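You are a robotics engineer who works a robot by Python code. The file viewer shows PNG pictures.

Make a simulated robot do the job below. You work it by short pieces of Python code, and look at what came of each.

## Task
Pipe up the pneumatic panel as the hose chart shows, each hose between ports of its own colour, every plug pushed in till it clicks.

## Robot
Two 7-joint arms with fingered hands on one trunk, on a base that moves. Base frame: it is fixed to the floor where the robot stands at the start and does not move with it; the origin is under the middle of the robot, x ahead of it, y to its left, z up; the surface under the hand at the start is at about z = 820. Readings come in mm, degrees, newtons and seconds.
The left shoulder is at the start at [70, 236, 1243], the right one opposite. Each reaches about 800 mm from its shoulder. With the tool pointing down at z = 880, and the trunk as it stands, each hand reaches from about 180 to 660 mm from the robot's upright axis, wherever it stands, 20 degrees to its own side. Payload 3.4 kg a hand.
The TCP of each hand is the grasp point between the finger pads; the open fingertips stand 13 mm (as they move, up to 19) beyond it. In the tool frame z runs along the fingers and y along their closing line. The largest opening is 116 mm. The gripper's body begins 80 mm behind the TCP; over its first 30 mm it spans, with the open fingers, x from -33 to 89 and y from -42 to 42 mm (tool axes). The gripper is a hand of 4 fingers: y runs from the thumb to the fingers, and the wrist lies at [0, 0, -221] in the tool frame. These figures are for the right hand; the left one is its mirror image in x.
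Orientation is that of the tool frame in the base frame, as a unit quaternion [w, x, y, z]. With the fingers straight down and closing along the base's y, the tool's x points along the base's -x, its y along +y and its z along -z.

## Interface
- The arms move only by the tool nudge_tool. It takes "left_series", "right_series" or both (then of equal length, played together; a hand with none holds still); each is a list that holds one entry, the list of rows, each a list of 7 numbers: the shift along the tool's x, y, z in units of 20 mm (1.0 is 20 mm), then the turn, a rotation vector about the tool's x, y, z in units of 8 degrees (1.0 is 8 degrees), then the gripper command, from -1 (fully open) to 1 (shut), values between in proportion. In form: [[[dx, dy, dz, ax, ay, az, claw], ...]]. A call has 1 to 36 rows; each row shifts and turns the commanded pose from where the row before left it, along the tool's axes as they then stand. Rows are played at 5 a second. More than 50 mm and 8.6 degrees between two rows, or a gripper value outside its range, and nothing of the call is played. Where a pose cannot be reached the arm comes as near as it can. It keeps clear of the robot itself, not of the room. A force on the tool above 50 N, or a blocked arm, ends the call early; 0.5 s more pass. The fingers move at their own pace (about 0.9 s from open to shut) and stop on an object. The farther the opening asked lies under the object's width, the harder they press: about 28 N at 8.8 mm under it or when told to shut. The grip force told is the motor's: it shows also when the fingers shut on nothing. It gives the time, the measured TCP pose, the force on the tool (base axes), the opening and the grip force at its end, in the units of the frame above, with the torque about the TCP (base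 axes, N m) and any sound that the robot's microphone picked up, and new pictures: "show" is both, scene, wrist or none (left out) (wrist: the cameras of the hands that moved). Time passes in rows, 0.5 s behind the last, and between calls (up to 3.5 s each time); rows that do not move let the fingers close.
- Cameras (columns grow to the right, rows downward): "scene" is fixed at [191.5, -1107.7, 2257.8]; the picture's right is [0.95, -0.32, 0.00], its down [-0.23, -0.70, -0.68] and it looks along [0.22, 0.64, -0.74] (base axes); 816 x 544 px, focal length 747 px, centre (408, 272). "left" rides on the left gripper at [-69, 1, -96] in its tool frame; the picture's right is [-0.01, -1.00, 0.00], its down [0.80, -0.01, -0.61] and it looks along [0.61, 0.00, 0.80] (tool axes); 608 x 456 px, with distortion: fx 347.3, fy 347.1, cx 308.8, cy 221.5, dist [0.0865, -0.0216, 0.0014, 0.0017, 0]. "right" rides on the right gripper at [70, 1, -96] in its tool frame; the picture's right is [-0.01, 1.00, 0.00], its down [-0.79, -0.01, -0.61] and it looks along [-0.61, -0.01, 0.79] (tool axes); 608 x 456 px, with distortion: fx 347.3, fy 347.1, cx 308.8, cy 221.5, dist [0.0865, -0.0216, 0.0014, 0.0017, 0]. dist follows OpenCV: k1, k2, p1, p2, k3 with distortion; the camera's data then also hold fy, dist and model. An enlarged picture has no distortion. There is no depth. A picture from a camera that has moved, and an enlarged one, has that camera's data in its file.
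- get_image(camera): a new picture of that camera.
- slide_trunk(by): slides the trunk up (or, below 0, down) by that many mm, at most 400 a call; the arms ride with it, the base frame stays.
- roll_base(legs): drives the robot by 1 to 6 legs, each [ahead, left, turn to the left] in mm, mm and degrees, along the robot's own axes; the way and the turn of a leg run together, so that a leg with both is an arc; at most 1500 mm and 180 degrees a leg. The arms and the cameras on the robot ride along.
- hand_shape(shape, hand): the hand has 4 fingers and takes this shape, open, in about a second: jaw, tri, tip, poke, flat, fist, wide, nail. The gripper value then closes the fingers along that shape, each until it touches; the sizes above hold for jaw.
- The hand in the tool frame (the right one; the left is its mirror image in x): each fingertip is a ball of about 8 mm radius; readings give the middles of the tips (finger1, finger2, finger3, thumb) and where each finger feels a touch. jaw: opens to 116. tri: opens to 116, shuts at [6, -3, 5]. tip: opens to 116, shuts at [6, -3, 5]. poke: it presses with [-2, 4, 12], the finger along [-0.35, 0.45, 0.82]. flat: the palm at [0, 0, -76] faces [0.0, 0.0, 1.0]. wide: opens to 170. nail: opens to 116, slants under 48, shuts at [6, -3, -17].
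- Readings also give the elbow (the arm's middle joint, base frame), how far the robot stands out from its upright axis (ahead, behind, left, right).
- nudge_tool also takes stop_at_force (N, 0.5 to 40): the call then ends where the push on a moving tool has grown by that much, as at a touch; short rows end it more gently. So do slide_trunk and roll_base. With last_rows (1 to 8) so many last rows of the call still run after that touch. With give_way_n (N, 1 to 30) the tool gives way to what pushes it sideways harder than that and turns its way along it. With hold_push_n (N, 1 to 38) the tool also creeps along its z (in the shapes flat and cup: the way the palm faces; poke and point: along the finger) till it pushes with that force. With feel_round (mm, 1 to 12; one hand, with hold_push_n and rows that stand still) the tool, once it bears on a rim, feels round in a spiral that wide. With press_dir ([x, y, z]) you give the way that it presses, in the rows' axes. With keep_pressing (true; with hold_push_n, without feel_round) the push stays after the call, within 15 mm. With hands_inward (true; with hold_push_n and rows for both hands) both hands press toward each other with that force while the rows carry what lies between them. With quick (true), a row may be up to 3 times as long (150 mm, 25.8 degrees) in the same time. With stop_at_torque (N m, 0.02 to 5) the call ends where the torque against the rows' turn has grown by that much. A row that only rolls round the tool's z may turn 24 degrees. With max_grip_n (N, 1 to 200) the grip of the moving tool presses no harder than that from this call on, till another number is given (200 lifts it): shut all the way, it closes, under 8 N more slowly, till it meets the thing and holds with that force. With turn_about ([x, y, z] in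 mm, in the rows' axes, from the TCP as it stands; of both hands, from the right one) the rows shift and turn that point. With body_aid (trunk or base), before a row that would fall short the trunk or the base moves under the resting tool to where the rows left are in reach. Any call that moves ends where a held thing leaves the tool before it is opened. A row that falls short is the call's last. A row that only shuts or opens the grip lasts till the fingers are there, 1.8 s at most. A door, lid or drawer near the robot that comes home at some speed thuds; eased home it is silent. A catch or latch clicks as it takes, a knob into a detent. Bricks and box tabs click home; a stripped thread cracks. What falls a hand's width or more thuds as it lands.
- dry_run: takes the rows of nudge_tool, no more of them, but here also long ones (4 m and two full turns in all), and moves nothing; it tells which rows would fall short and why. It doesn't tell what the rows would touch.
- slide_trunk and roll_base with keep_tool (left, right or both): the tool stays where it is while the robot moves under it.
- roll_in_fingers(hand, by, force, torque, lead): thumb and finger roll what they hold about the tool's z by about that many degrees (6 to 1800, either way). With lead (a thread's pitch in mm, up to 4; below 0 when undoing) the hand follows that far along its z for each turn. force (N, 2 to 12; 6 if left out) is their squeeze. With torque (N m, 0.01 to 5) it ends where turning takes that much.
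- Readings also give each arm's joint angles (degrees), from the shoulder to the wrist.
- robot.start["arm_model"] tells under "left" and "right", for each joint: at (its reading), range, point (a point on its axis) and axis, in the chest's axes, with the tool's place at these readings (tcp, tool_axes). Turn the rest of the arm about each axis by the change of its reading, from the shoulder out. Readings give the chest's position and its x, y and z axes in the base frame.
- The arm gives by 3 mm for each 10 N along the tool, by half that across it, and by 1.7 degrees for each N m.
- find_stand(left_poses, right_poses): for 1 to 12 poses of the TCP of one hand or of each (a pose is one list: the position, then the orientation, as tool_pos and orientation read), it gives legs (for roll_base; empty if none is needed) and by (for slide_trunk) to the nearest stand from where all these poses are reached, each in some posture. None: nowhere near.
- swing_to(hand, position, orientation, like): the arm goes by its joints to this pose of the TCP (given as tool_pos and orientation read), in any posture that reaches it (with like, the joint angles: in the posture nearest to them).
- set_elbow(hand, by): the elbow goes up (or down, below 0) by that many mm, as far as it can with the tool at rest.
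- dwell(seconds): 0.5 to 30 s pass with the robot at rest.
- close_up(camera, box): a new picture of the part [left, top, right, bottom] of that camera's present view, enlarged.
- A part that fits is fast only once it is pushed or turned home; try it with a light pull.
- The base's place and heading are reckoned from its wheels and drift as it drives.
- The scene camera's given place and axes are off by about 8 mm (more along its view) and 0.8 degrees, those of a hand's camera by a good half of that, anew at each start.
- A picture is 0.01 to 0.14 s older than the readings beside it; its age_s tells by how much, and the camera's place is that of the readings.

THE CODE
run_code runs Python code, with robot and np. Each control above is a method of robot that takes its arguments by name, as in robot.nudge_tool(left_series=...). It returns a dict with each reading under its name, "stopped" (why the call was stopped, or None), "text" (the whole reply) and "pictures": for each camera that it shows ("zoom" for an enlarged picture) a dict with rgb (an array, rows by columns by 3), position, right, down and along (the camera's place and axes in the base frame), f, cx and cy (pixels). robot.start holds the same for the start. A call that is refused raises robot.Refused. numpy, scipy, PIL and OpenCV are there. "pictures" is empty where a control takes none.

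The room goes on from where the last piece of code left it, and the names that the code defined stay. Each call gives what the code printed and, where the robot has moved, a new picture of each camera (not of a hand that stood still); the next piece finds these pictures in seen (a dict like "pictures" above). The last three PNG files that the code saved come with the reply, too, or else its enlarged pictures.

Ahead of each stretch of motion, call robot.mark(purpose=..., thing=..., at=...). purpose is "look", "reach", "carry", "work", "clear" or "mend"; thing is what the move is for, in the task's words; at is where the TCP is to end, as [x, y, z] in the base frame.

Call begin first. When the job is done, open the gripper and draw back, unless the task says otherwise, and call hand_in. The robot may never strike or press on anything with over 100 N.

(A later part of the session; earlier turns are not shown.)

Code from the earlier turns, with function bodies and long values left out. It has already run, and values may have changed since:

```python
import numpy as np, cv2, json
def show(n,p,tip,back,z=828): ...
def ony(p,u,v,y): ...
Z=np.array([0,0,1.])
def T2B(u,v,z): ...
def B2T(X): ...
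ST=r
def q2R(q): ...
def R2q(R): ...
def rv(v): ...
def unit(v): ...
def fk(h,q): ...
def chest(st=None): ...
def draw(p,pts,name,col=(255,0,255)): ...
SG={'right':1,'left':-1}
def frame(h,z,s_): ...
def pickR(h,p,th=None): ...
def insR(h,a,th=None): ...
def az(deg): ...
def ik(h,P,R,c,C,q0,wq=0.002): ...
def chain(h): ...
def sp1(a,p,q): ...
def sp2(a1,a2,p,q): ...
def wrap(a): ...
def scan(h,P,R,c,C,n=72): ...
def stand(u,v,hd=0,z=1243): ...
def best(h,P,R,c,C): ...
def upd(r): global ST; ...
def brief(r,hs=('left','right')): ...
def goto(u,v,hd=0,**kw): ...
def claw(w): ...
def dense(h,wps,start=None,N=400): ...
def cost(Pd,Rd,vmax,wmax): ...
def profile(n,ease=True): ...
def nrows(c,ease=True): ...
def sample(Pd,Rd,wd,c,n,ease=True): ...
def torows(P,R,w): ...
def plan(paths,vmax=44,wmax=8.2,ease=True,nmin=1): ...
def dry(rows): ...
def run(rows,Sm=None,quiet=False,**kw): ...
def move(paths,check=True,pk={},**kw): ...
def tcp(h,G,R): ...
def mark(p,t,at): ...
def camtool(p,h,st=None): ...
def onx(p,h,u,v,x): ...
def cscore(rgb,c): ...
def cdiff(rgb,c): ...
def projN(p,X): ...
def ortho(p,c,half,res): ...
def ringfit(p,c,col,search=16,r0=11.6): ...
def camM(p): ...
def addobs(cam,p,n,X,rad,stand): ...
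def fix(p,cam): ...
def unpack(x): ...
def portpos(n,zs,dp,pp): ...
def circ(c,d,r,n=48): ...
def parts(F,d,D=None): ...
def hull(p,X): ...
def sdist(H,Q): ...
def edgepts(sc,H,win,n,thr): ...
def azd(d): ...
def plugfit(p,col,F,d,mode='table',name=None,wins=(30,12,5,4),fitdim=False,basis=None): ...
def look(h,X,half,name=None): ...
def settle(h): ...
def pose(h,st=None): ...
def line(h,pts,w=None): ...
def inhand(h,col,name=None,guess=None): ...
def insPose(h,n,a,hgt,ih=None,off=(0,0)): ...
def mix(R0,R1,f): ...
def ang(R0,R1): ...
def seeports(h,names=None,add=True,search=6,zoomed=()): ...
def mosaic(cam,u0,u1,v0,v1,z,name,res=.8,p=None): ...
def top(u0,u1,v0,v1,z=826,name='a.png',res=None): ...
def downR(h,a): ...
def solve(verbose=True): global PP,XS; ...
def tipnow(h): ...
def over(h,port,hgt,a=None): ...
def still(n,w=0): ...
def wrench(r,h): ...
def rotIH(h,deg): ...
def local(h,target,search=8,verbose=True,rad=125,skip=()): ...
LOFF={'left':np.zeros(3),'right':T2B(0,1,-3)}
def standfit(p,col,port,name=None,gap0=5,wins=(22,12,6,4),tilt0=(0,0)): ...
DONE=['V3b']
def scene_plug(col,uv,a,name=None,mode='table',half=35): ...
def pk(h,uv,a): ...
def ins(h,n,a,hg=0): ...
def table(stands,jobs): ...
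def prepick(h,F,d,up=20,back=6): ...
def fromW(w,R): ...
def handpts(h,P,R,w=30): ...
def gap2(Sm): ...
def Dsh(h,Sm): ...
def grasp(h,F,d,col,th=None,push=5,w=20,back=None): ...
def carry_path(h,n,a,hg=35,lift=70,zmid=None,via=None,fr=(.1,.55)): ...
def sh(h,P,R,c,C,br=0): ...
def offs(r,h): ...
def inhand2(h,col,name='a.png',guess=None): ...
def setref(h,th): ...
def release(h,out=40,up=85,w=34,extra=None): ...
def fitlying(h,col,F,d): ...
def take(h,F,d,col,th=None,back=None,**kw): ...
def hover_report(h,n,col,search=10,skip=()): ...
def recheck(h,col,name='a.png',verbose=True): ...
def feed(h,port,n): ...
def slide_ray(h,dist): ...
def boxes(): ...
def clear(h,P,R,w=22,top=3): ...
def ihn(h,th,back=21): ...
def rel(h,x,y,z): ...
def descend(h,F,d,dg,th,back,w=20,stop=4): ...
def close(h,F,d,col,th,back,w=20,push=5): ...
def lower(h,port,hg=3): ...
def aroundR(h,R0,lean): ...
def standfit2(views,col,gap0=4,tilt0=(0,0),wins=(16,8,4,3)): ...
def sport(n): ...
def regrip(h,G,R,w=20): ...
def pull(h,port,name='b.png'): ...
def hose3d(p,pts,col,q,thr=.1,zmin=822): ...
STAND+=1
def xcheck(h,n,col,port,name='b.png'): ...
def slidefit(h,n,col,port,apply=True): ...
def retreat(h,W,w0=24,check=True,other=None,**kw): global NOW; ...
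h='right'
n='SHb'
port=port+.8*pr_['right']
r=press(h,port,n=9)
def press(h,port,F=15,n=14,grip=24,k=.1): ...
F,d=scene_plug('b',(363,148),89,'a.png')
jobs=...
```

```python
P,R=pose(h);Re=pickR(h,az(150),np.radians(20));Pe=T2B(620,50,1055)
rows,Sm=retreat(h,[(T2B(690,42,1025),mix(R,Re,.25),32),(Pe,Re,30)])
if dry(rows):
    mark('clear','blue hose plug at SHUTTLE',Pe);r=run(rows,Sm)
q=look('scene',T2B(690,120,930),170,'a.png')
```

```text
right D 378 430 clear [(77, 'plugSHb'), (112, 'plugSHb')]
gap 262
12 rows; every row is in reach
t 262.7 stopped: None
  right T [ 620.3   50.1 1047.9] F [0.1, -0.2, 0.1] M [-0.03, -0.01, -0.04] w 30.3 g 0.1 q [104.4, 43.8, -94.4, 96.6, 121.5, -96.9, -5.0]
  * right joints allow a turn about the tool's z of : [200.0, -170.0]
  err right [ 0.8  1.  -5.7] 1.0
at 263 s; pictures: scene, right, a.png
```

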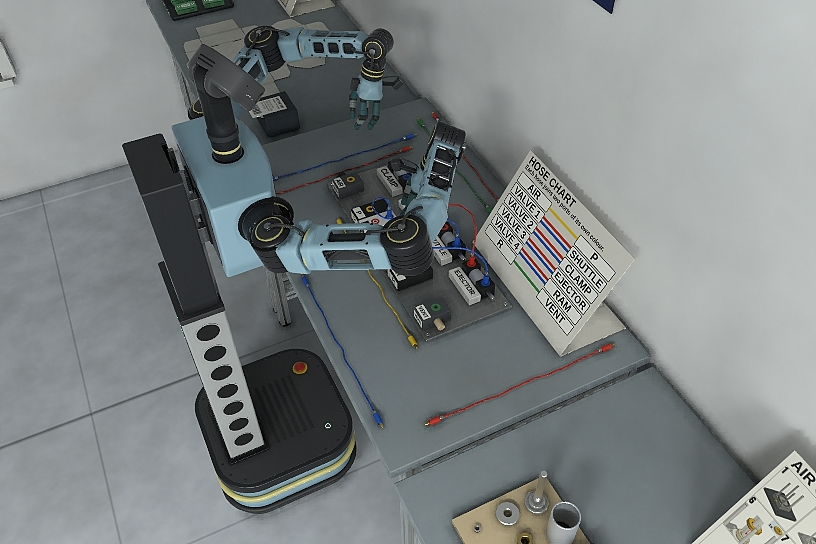

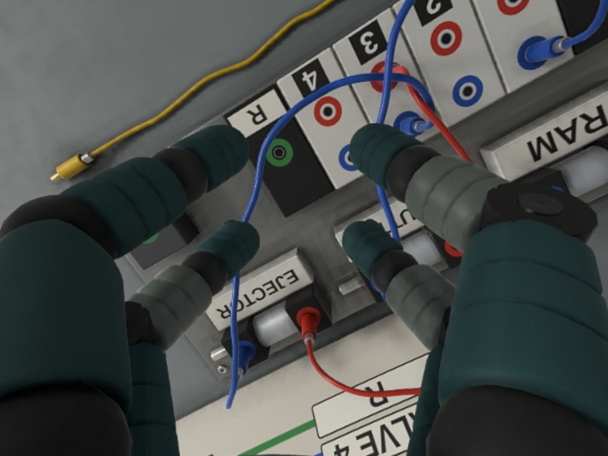

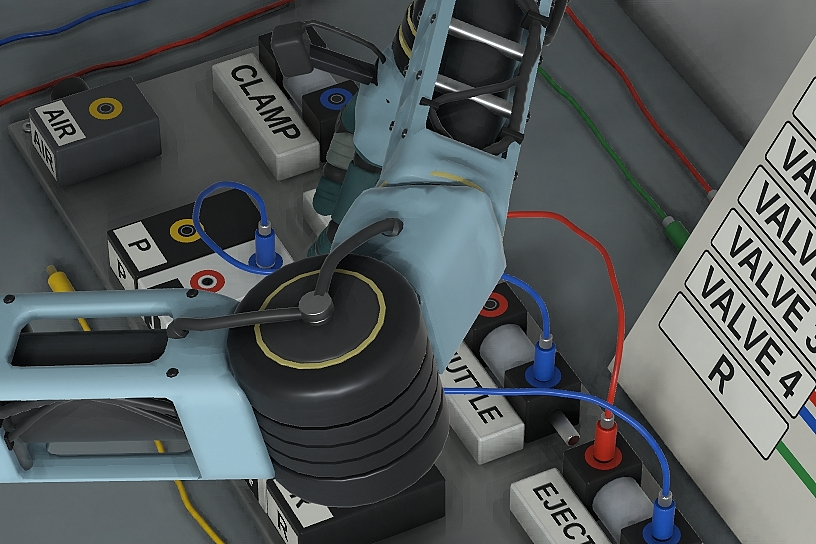

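```python
Pp,Rp=prepick(h,F,d,22)
mark('reach','blue hose plug (third blue hose)',Pp)
r=goto(222,40,0);STAND+=1
P,R=pose(h);print(B2T(P),B2T(P-221*R[:,2]),B2T(pose('left')[0]))
R1=pickR(h,az(115),np.radians(38));R2=pickR(h,az(93),np.radians(63))
W=[(fromW((560,-95,1150),R1),R1,28),(fromW((430,-70,995),R2),R2,28),(Pp,Rp,26)]
rows,Sm=plan({h:W});NOW={k:pose(k) for k in SG}
print(Dsh(h,Sm),[clear(h,p_,r_,30,1)[0][:2] for p_,r_ in zip(*Sm[h][:2])],min(gap2(Sm)));print([B2T(p_).round(0).tolist() for p_ in Sm[h][0][::2]]);dry(rows)
q=look('scene',T2B(690,120,930),170,'a.png')
```

```text
base at [219.8  39.4   0. ] 0.29999999999999893 None
[ 645.2 -101.  1049.9] [ 714.5 -137.9 1256.5] [ 684.5  288.  1042. ]
[430, 414, 383, 352, 323, 295, 272, 260, 256, 257, 264, 274, 282] [(145, 'plugEJb'), (148, 'plugEJb'), (140, 'VENT'), (127, 'VENT'), (110, 'valves'), (93, 'valves'), (83, 'valves'), (75, 'valves'), (65, 'valves'), (65, 'valves'), (87, 'valves'), (115, 'plate'), (129, 'plate')] 210
[[645.0, -101.0, 1050.0], [597.0, -60.0, 1030.0], [539.0, -8.0, 1000.0], [490.0, 43.0, 966.0], [455.0, 97.0, 926.0], [407.0, 130.0, 888.0], [362.0, 137.0, 869.0]]
12 rows; every row is in reach
at 265 s; pictures: scene, right, left, a.png
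```

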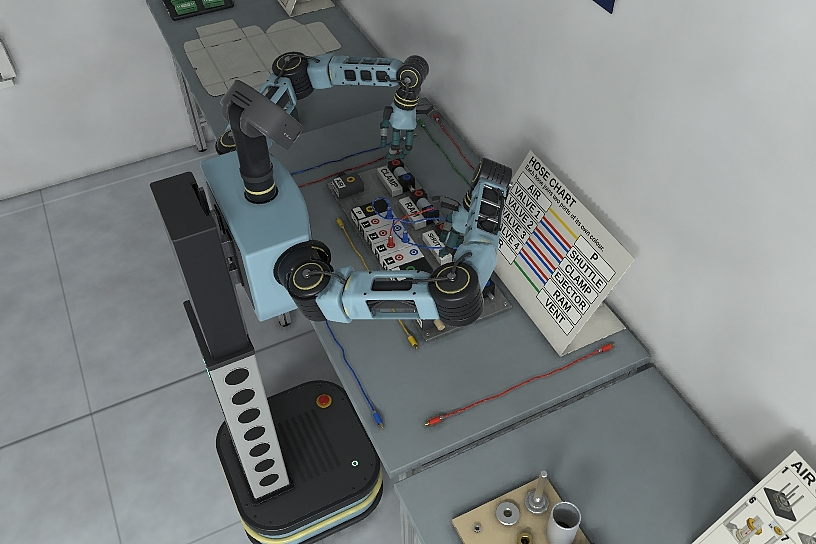

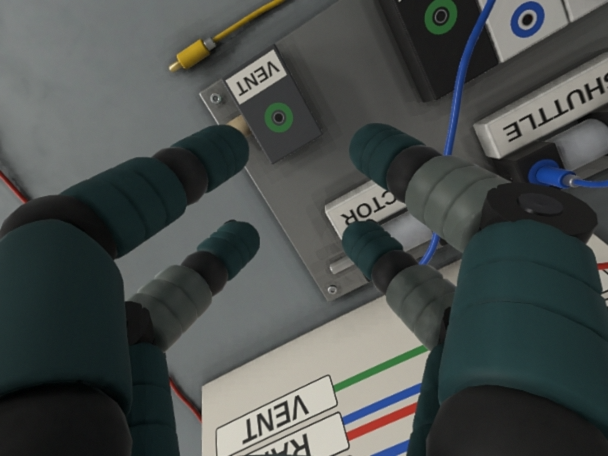

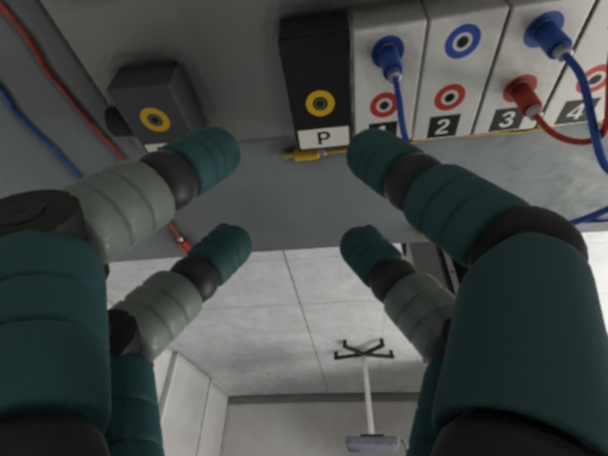

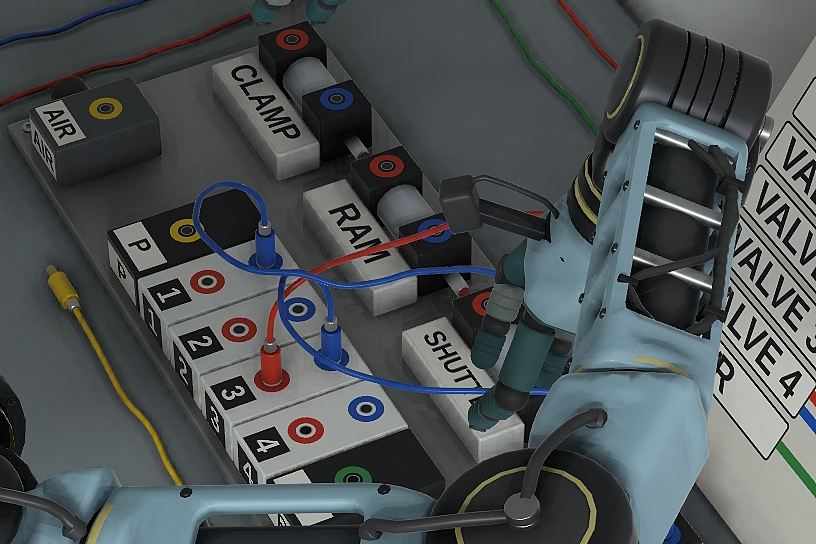

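```python
rows,Sm=plan({h:W},vmax=40)
r=run(rows,Sm);F,d=fitlying(h,'b',F,d)
```

```text
t 268.1 stopped: None
  right T [365.3 136.2 867. ] F [0.2, 0.1, -0.5] M [0.01, 0.0, 0.0] w 27.2 g 0.1 q [16.7, 46.9, -92.5, 131.4, 6.8, -10.4, 97.9]
  * right joints allow a turn about the tool's z of : [180.0, -360.0]
  err right [ 1.   1.1 -1.4] 0.5
  table [362.9 163.8 826.5] 89.2 (97, 25)
  free5 [362.9 163.4 827.2] 89.1 pitch 1.8 (98, 32)
  free  [362.9 163.2 827.2] 89.2 (97, 27)
at 268 s; pictures: scene, right, a.png
```

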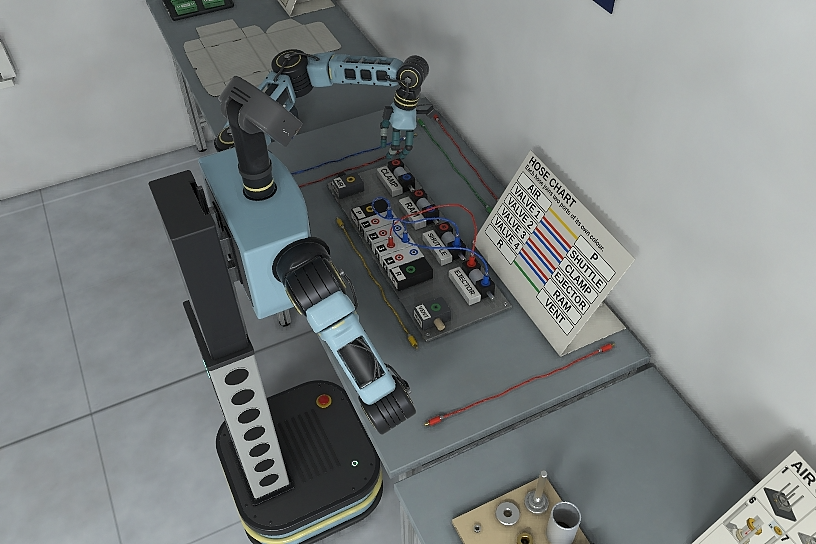

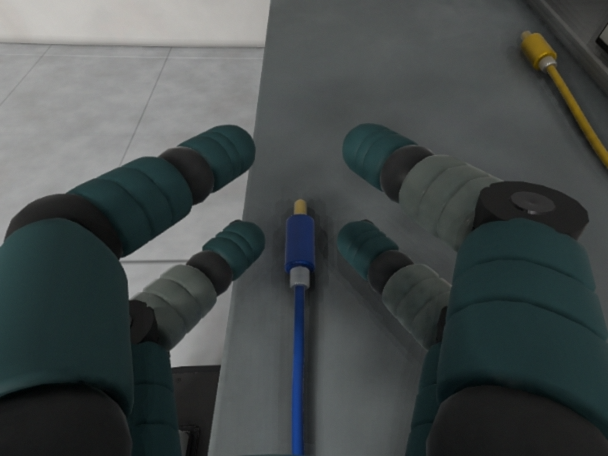

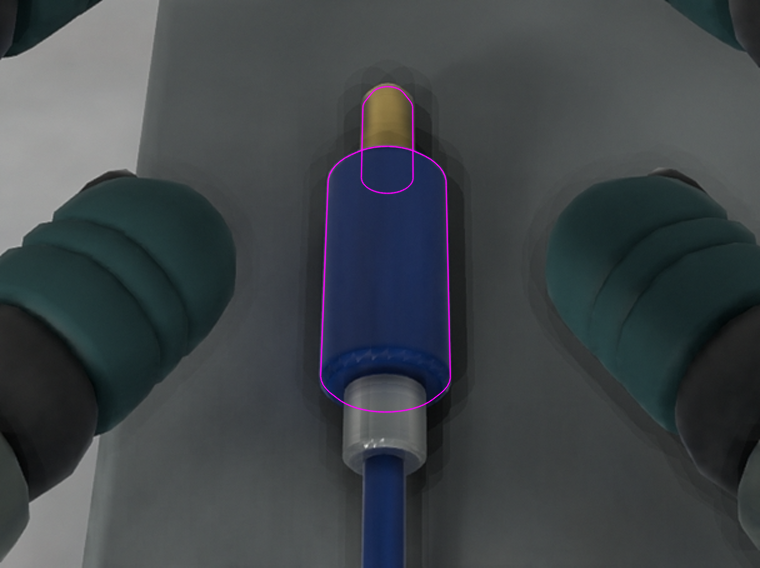

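```python
r=take(h,F,d,'b',th=np.radians(75),back=20)
q=look('scene',T2B(690,120,930),170,'b.png')
pl_=fix(robot.get_image(camera='left')['pictures']['left'],'left')
hose3d(pl_,[(400,110),(405,135),(575,70),(592,120),(603,160)],'b',q)
```

```text
pinch err [-1.8 -0.1  1. ] [0.0, 0.9, -0.3]
t 271.5 stopped: None
  right T [363.7 143.4 846.3] F [-0.6, 0.7, 5.3] M [0.06, -0.06, -0.03] w 3.5 g 12.0 q [16.2, 44.5, -93.1, 125.6, 7.2, -5.5, 97.1]
  * left_mean force : [0.03, -0.06, 0.05]
  * right_mean force : [0.52, -0.17, 3.98]
  * right_touch : [None, [-19.4, 9.8, 6.8], [-20.0, -6.2, 5.3], None]
  * right joints allow a turn about the tool's z of : [180.0, -360.0]
  touch offset -0.7 -> axis offset -2.3 (toward camera +), z 6.0, sep 11.6
  pinch [363.7 143.  827. ] [[19.0, 4.8, 3.3], [-18.9, 13.2, 4.8], [-18.9, -10.0, 3.9], [17.7, -5.5, 3.7]]
in hand F [-14.1   1.2  24. ] theta 73.7 yaw -0.4 pinch behind 19.6 off-axis [ 0.6 -1.4 -0.2] (66, 31)
  ref [-14.9   1.2  25.1] theta 74.4 offset -1.4 behind 20.5
(400, 110) [[637.0, 232.0, 926.0], [611.0, 224.0, 890.0]]
(405, 135) [[628.0, 230.0, 939.0], [601.0, 222.0, 906.0]]
(575, 70) [[647.0, 139.0, 924.0], [641.0, 132.0, 914.0], [632.0, 123.0, 901.0], [625.0, 115.0, 890.0]]
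(592, 120) [[628.0, 131.0, 945.0], [620.0, 122.0, 935.0], [614.0, 117.0, 928.0], [607.0, 110.0, 920.0]]
(603, 160) [[681.0, 188.0, 1027.0], [612.0, 125.0, 961.0], [598.0, 112.0, 947.0]]
at 272 s; pictures: scene, right, a.png, b.png
```

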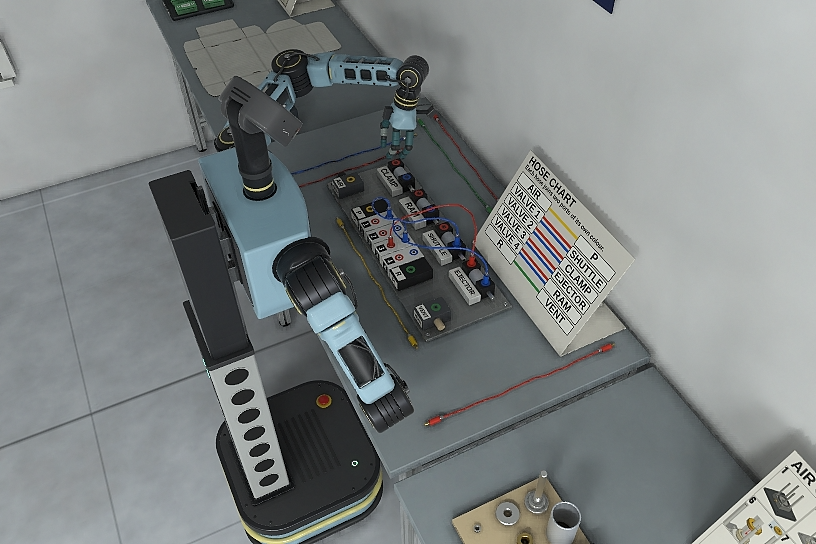

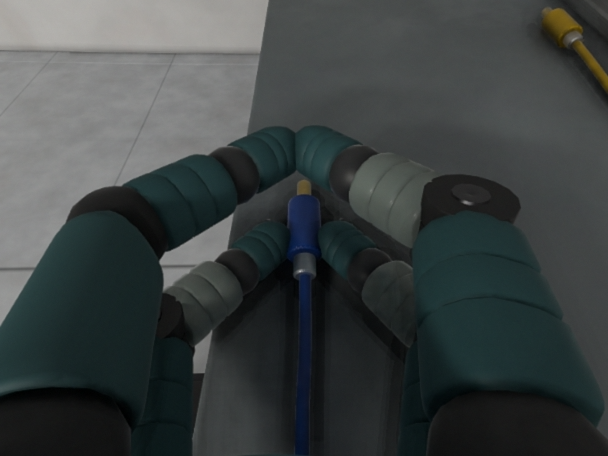

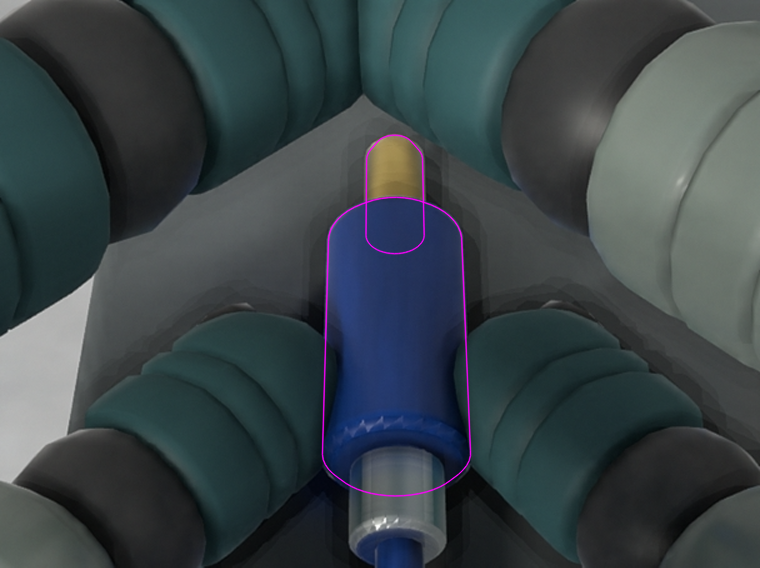

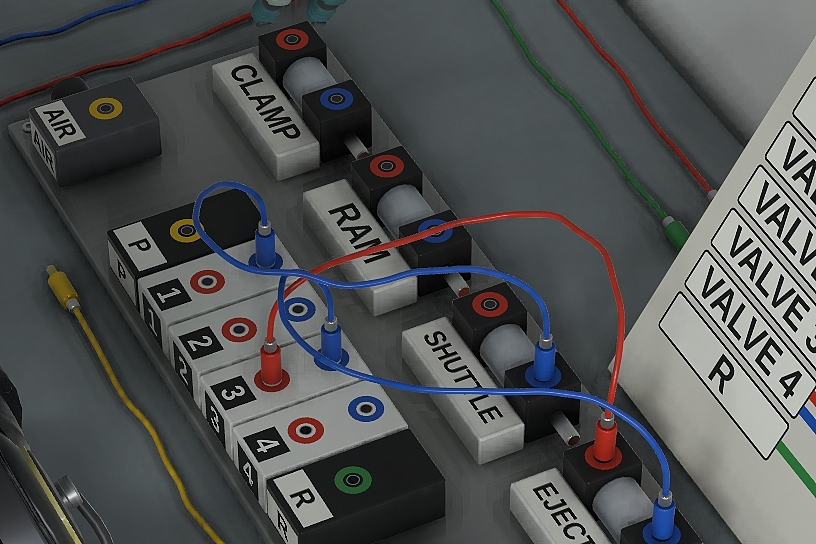

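```python
n='V4b';LOFF[h]=T2B(-1,-2,0)
P0,R0=pose(h);Pi,Ri=insPose(h,n,8,38);Pi=Pi+LOFF[h]
R1=pickR(h,az(88),np.radians(64));R2=pickR(h,az(80),np.radians(46));R3=pickR(h,az(50),np.radians(18))
W=[(P0+T2B(14,16,55),R1),(T2B(445,185,950),R2),(T2B(530,95,960),R3),(Pi+T2B(-50,-22,10),mix(R3,Ri,.7)),(Pi,Ri)]
rows,Sm=plan({h:W},vmax=40,wmax=7.5);NOW={k:pose(k) for k in SG}
print(Dsh(h,Sm),[clear(h,p_,r_,14,1)[0][:2] for p_,r_ in zip(*Sm[h][:2])],min(gap2(Sm)));print([B2T(p_).round(0).tolist() for p_ in Sm[h][0][::2]])
ok=dry(rows)
```

```text
[317, 292, 258, 247, 255, 270, 278, 281, 282, 286, 296, 313, 332, 352, 375, 400, 430, 466, 498, 515] [(132, 'plate'), (132, 'plate'), (129, 'valves'), (121, 'valves'), (111, 'valves'), (105, 'valves'), (98, 'valves'), (91, 'valves'), (86, 'valves'), (76, 'plugV3r'), (67, 'plugV3r'), (62, 'plugV3r'), (60, 'plugV3r'), (52, 'plugV3r'), (49, 'plugV3r'), (49, 'plugV3r'), (49, 'plugV3b'), (40, 'plugV3b'), (34, 'plugV3b'), (35, 'plugV3b')] 89
[[364.0, 143.0, 847.0], [376.0, 158.0, 899.0], [424.0, 181.0, 942.0], [465.0, 178.0, 954.0], [494.0, 141.0, 958.0], [521.0, 102.0, 960.0], [550.0, 83.0, 959.0], [579.0, 68.0, 955.0], [612.0, 62.0, 949.0], [650.0, 78.0, 941.0]]
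19 rows; right hand would fall short: row 3, 4, 5, 6, 7, 8, 9, 10, 11, 12, 13, 14, 15, 16, 17, 18, 19 (row 3: the arm would meet the robot's body; short by 31.0 mm and 7.0 degrees; another posture of the arm reaches the last pose; with body_aid the robot looks for a place from which the rows are in reach)
at 272 s; pictures: scene
```

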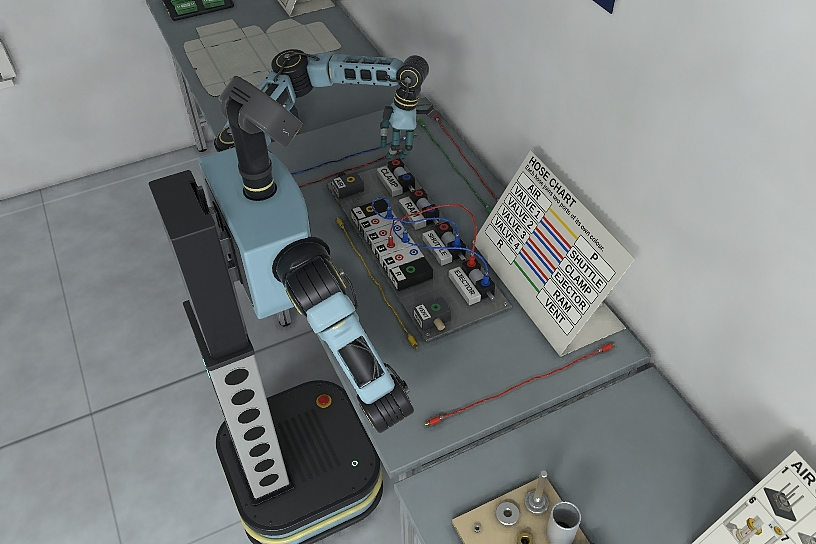

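```python
R1=pickR(h,az(91),np.radians(71));R2=pickR(h,az(92),np.radians(56));R3=pickR(h,az(65),np.radians(24))
W=[(P0+T2B(22,22,40),R1),(T2B(460,200,930),R2),(T2B(538,110,958),R3),(Pi+T2B(-50,-20,10),mix(R3,Ri,.7)),(Pi,Ri)]
rows,Sm=plan({h:W},vmax=40,wmax=7.5)
print(Dsh(h,Sm),[clear(h,p_,r_,14,1)[0][:2] for p_,r_ in zip(*Sm[h][:2])],min(gap2(Sm)));print([B2T(p_).round(0).tolist() for p_ in Sm[h][0][::2]])
if dry(rows):
    mark('carry','blue hose plug to VALVE 4',Pi);r=run(rows,Sm);offs(r,h)
    port=hover_report(h,n,'b');top(330,800,-350,250,826,'b.png')
```

```text
[317, 303, 286, 288, 302, 304, 300, 295, 293, 296, 308, 321, 335, 351, 368, 388, 412, 440, 473, 500, 515] [(132, 'plate'), (126, 'plate'), (110, 'valves'), (88, 'valves'), (72, 'valves'), (70, 'valves'), (65, 'plugV3r'), (64, 'plugV3r'), (64, 'plugV3r'), (63, 'plugV3r'), (55, 'plugV3r'), (51, 'plugV3r'), (51, 'plugV3r'), (49, 'plugV3r'), (47, 'plugV3r'), (47, 'plugV3r'), (48, 'plugV3r'), (44, 'plugV3b'), (37, 'plugV3b'), (34, 'plugV3b'), (35, 'plugV3b')] 89
[[364.0, 143.0, 847.0], [392.0, 169.0, 893.0], [455.0, 199.0, 928.0], [491.0, 182.0, 944.0], [517.0, 141.0, 954.0], [540.0, 109.0, 958.0], [562.0, 89.0, 957.0], [582.0, 72.0, 954.0], [605.0, 64.0, 950.0], [638.0, 72.0, 944.0], [660.0, 84.0, 939.0]]
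20 rows; every row is in reach
t 276.3 stopped: None
  right T [660.3  83.2 935.2] F [0.4, 0.4, -0.2] M [0.04, 0.02, 0.03] w 3.5 g 12.2 q [77.6, 0.6, -79.1, 67.4, 87.4, -103.9, 149.5]
  * right_touch : [None, [-19.1, 8.7, 4.2], [-18.8, -5.3, 4.7], None]
  * right joints allow a turn about the tool's z of : [20.0, -320.0]
  err right [ 0.7  0.7 -4. ] 0.4
  touch offset 0.0 -> axis offset 0.1 (toward camera +), z 4.5, sep 11.2
  recheck: pitch -3.0 lateral -0.1 yaw 0.4 axial 0.0 64 32
  local shift [ 4.9  1.2 -2.5] rot [0. 0. 0.] [('V2b', 41, 0.2, 11.41), ('V4b', 43, 0.2, 11.42)]
  port - tip [  3.5   2.5 -36.5] dir [  5.3  -0.5 -99.9]
at 276 s; pictures: scene, right, a.png, b.png
```

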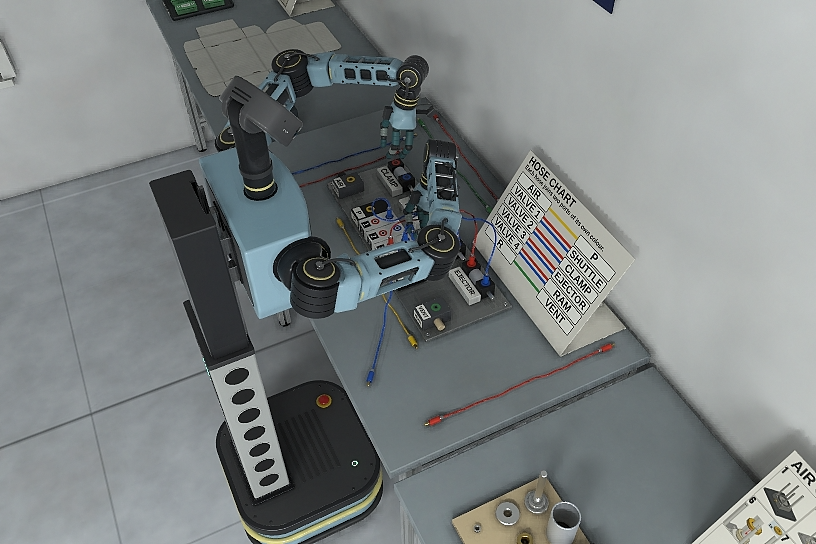

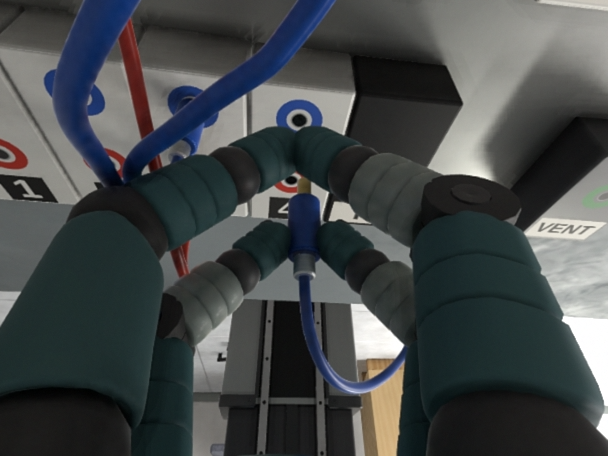

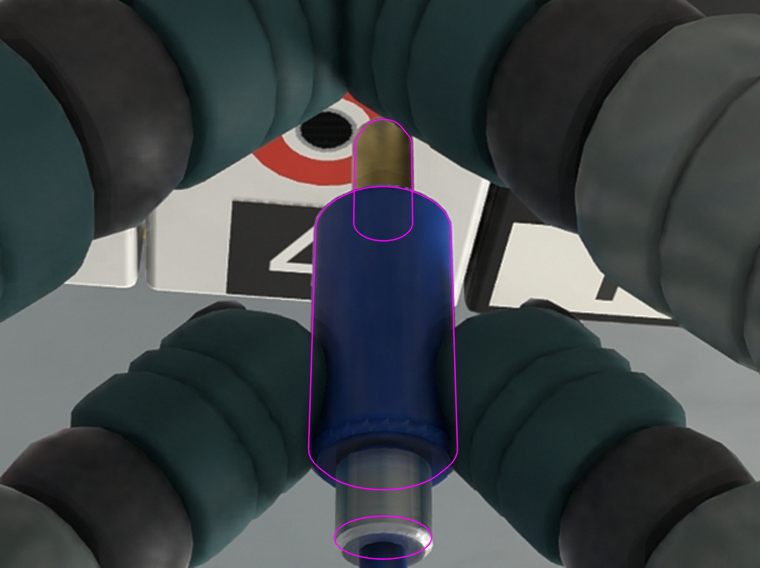

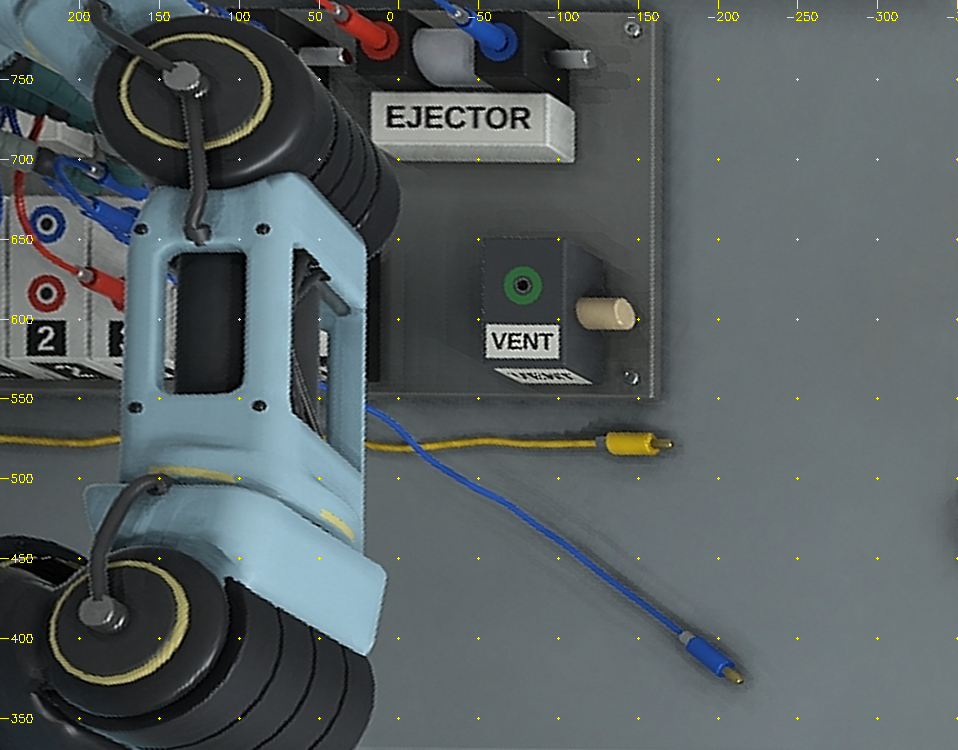

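```python
slide_ray(h,-2.7)
r=lower(h,port,5);xcheck(h,n,'b',port);offs(r,h)
```

```text
err right [-0.5 -1.8  0.2] 0.3
  port - tip [ 0.6  1.9 -5.1] [0.6, 0.7, 0.6]
  touch offset -0.0 -> axis offset -0.1 (toward camera +), z 3.4, sep 11.2
at 277 s; pictures: scene, right, b.png, a.png
```

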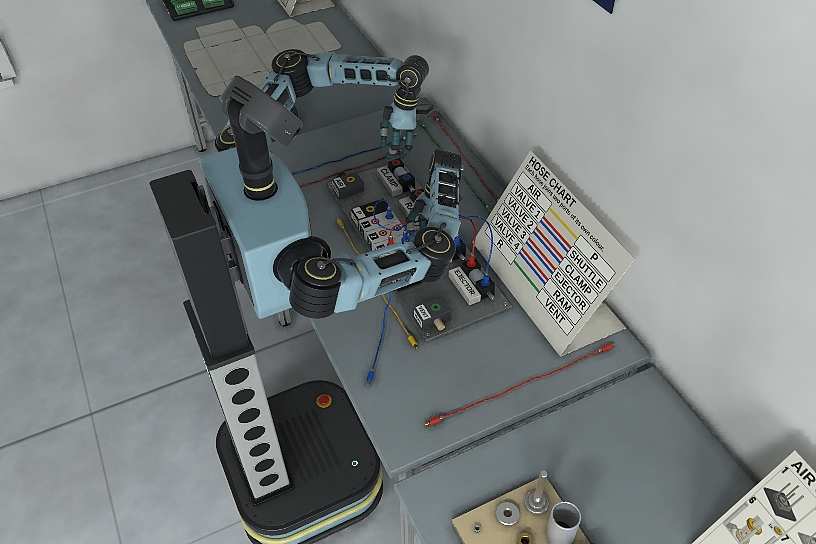

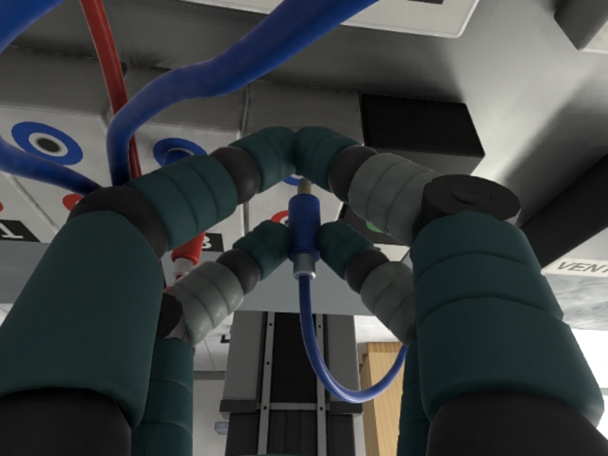

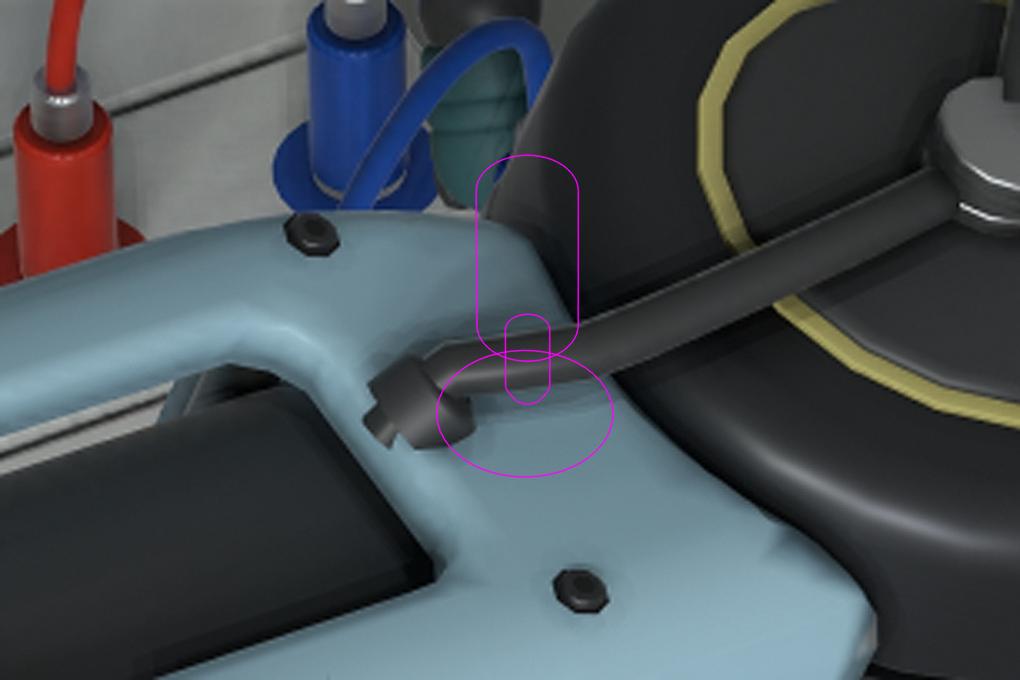

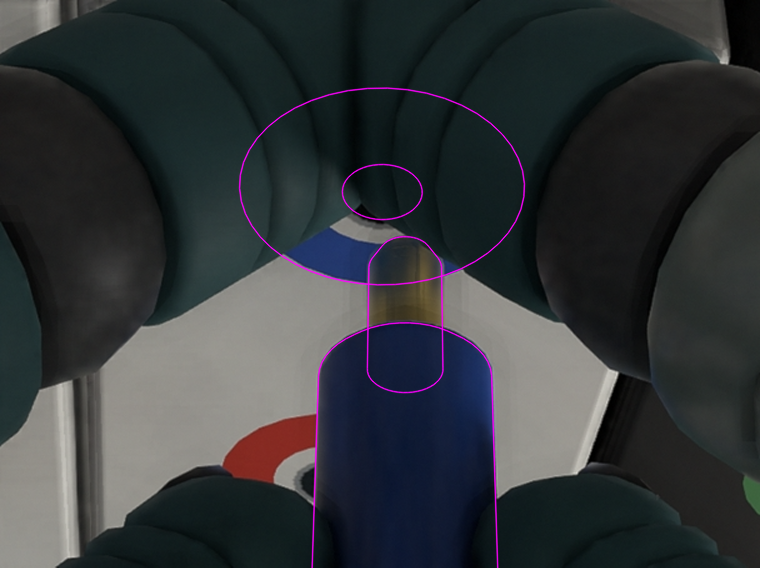

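```python
r,dep=feed(h,port,n)
```

```text
t 279.3 stopped: None
  right T [663.5  86.1 890.8] F [1.5, -2.5, 4.5] M [-0.09, 0.07, 0.0] w 3.5 g 20.2 q [73.5, -2.7, -80.6, 58.4, 85.8, -101.0, 143.4]
  * right_touch : [None, [-18.3, 7.7, 4.1], [-19.3, -5.0, 4.6], None]
  * right joints allow a turn about the tool's z of : [30.0, -310.0]
  touch offset 0.2 -> axis offset 0.5 (toward camera +), z 4.3, sep 10.9
  tip - port [-1.4  1.6 -4.8]
at 279 s; pictures: scene, right, a.png
```

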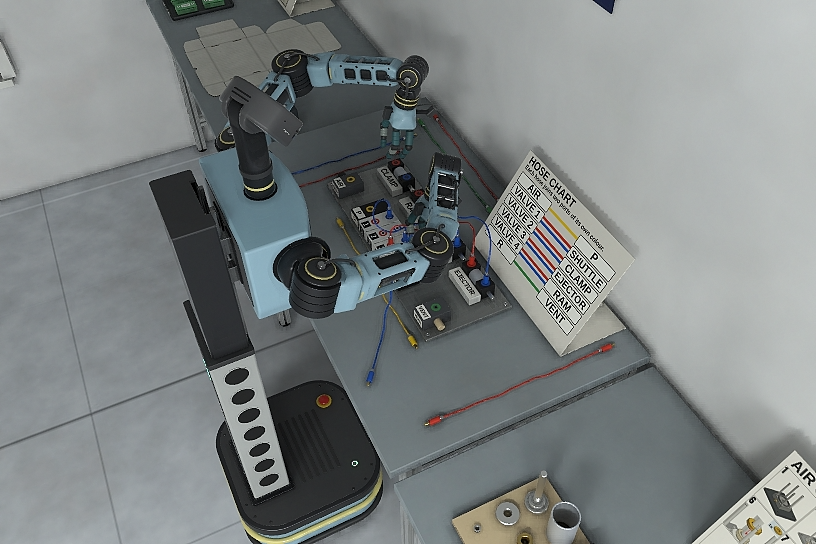

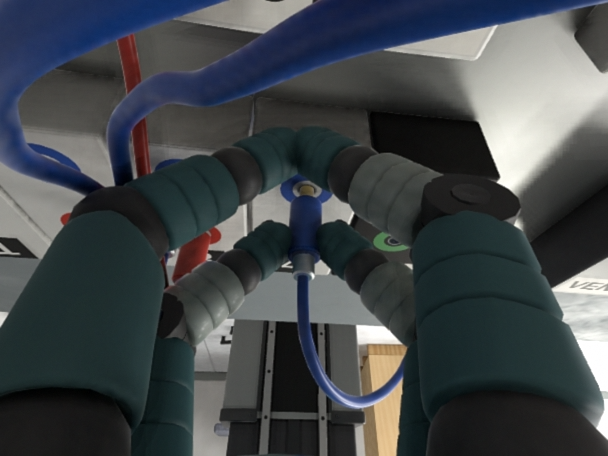

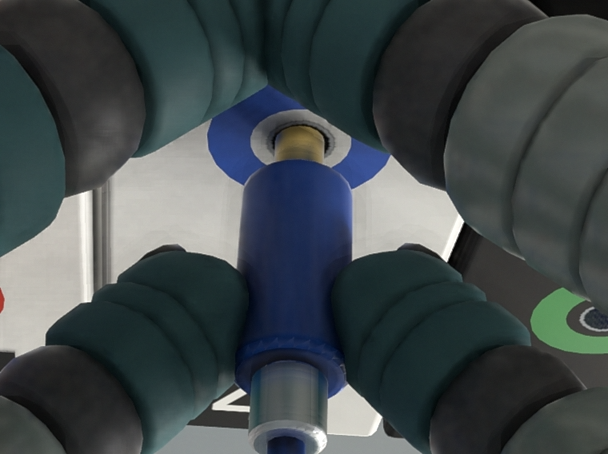

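```python
def press(h,port,F=15,n=14,grip=24,k=.1,ease=.4):
    P,R=pose(h);a=unit(R[:,0]*SG[h]*[1,1,0]);lean=np.arccos(-R[2,2])
    pd=[float(x) for x in R.T@unit(-Z-a*k*lean)]
    Fl=np.array(ST[h+'_ft_force'])*[1,1,0];sft=R.T@np.clip(Fl*ease,-1.5,1.5)/20 if np.linalg.norm(Fl)>1.5 else np.zeros(3)
    r=run({h:[[*map(float,sft),0,0,0,1.]]+still(n-1)},hold_push_n=F,press_dir=pd,max_grip_n=grip);offs(r,h)
    print('  tip - port',B2T(tipnow(h)[0]-port));look(h,port+15*Z,26,'a.png');return r
r=press(h,port)
```

```text
t 282.3 stopped: None
  right T [664.1  86.7 886. ] F [-0.2, -1.5, 14.9] M [-0.06, 0.24, 0.03] w 3.9 g 24.1 q [73.0, -3.1, -80.7, 57.2, 85.6, -100.7, 142.5]
  * left_mean force : [-0.07, 0.23, -0.18]
  * right_mean force : [-0.18, -1.29, 12.29]
  * right_touch : [None, [-19.3, 8.5, 4.2], [-19.1, -5.1, 4.8], None]
  * right joints allow a turn about the tool's z of : [30.0, -310.0]
  touch offset -0.2 -> axis offset -0.5 (toward camera +), z 4.5, sep 10.9
  tip - port [-0.4  2.3 -9.9]
at 282 s; pictures: scene, right, a.png
```

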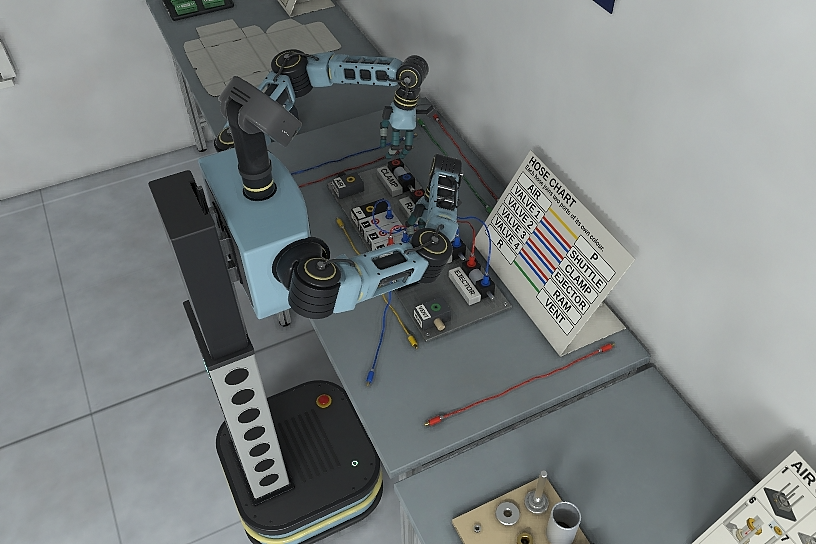

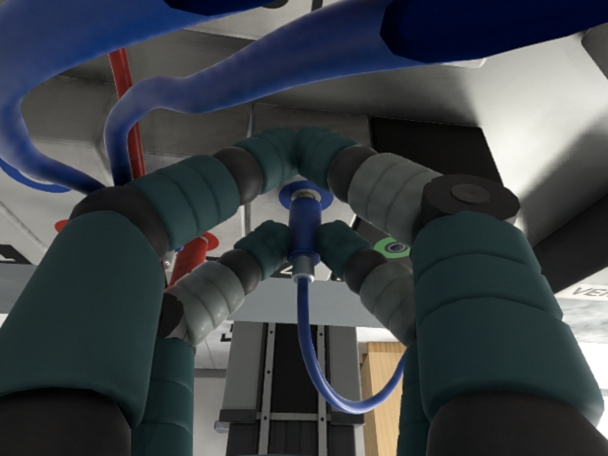

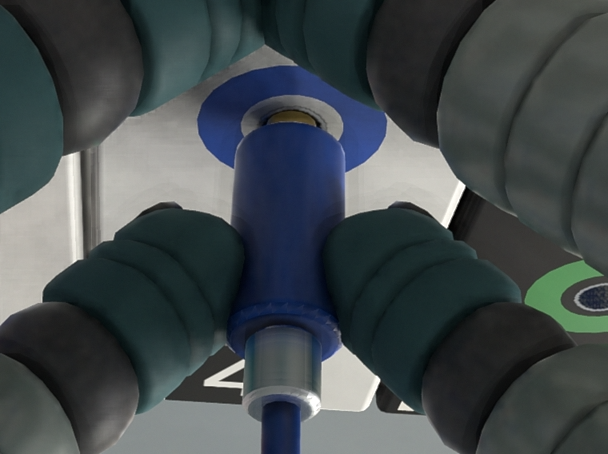

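```python
r=press(h,port,F=19,n=11,grip=28)
```

```text
t 284.4 stopped: stopped in row 9 (right hand): the held thing left the tool; the commanded pose is now the measured one
  right T [662.9  85.9 882.9] F [-2.6, -1.9, 3.3] M [0.05, 0.06, 0.04] w 4.0 g 27.9 q [72.5, -2.8, -80.6, 57.5, 85.5, -100.5, 142.5]
  * left_mean force : [0.31, 0.01, -0.14]
  * right_mean force : [-0.21, -0.9, 14.17]
  * right_touch : [None, [-19.5, 7.7, 4.0], [-19.3, -5.8, 3.8], None]
  * right joints allow a turn about the tool's z of : [30.0, -310.0]
  * heard : snap
  * stopped in row 9 (right hand) : the held thing left the tool; the commanded pose is now the measured one
  touch offset -0.4 -> axis offset -1.1 (toward camera +), z 3.9, sep 10.9
  tip - port [ -1.1   0.7 -13.2]
at 284 s; pictures: scene, right, a.png
```

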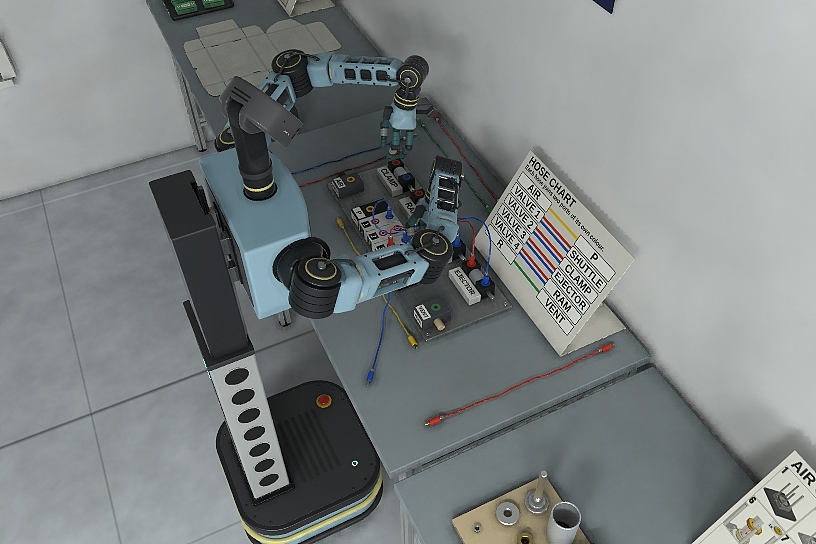

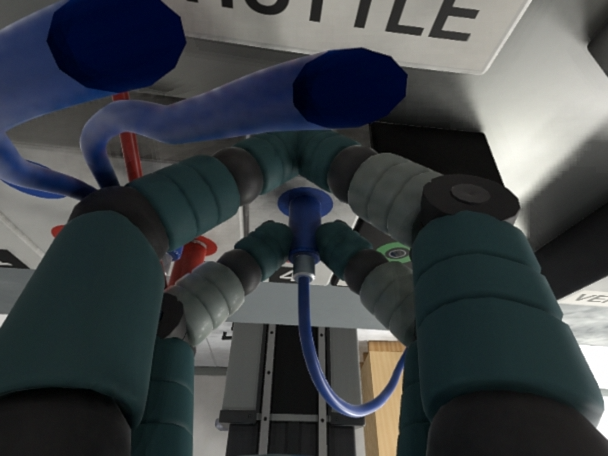

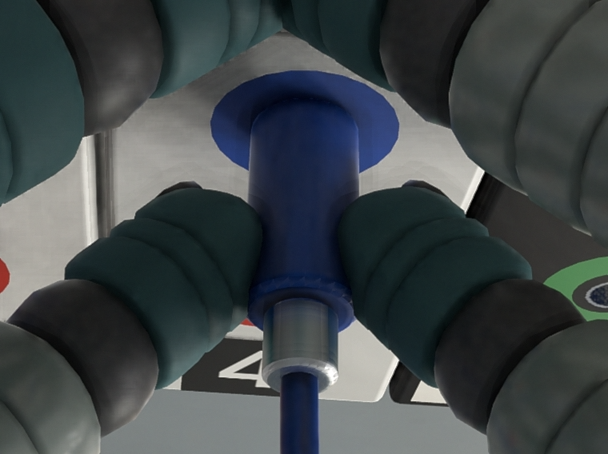

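```python
r=pull(h,port,'a.png');DONE.append(n)
F,d=scene_plug('b',(388,-193),-129,'b.png')
c,C=chest()
for a_,t_ in((azd(d),74),(-120,74),(-115,74),(-110,74),(-120,68)):
    R=pickR('left',az(a_),np.radians(t_));P=tcp('left',F-20*d,R);print(a_,t_,sh('left',P,R,c,C),clear('left',P,R),B2T(P-221*R[:,2]))
```

```text
pull: [-1.9, -1.8, -0.44] [-2.4, -1.6, -2.1] None tip - port [ -0.5   1.8 -12.5]
  scene plug [ 381.5 -203.4  826.5] az -129.3 dz 0.00 (66, 23)
-129.26631766471834 74 17/26 [(7, 'valves', 52), (26, 'VENT', 51), (32, 'plate', 52)] [528.4 -23.8 907.1]
-120 74 24/32 [(20, 'valves', 52), (44, 'plate', 52), (52, 'VENT', 51)] [500.2  -4.3 907.1]
-115 74 25/34 [(33, 'valves', 52), (53, 'plate', 52), (67, 'VENT', 50)] [483.8   4.2 907.1]
-110 74 29/36 [(48, 'valves', 52), (65, 'plate', 52), (79, 'VENT', 50)] [466.7  11.3 907.1]
-120 68 18/31 [(38, 'valves', 52), (59, 'VENT', 51), (65, 'plate', 52)] [495.4 -12.6 928.8]
at 286 s; pictures: scene, a.png, b.png
```

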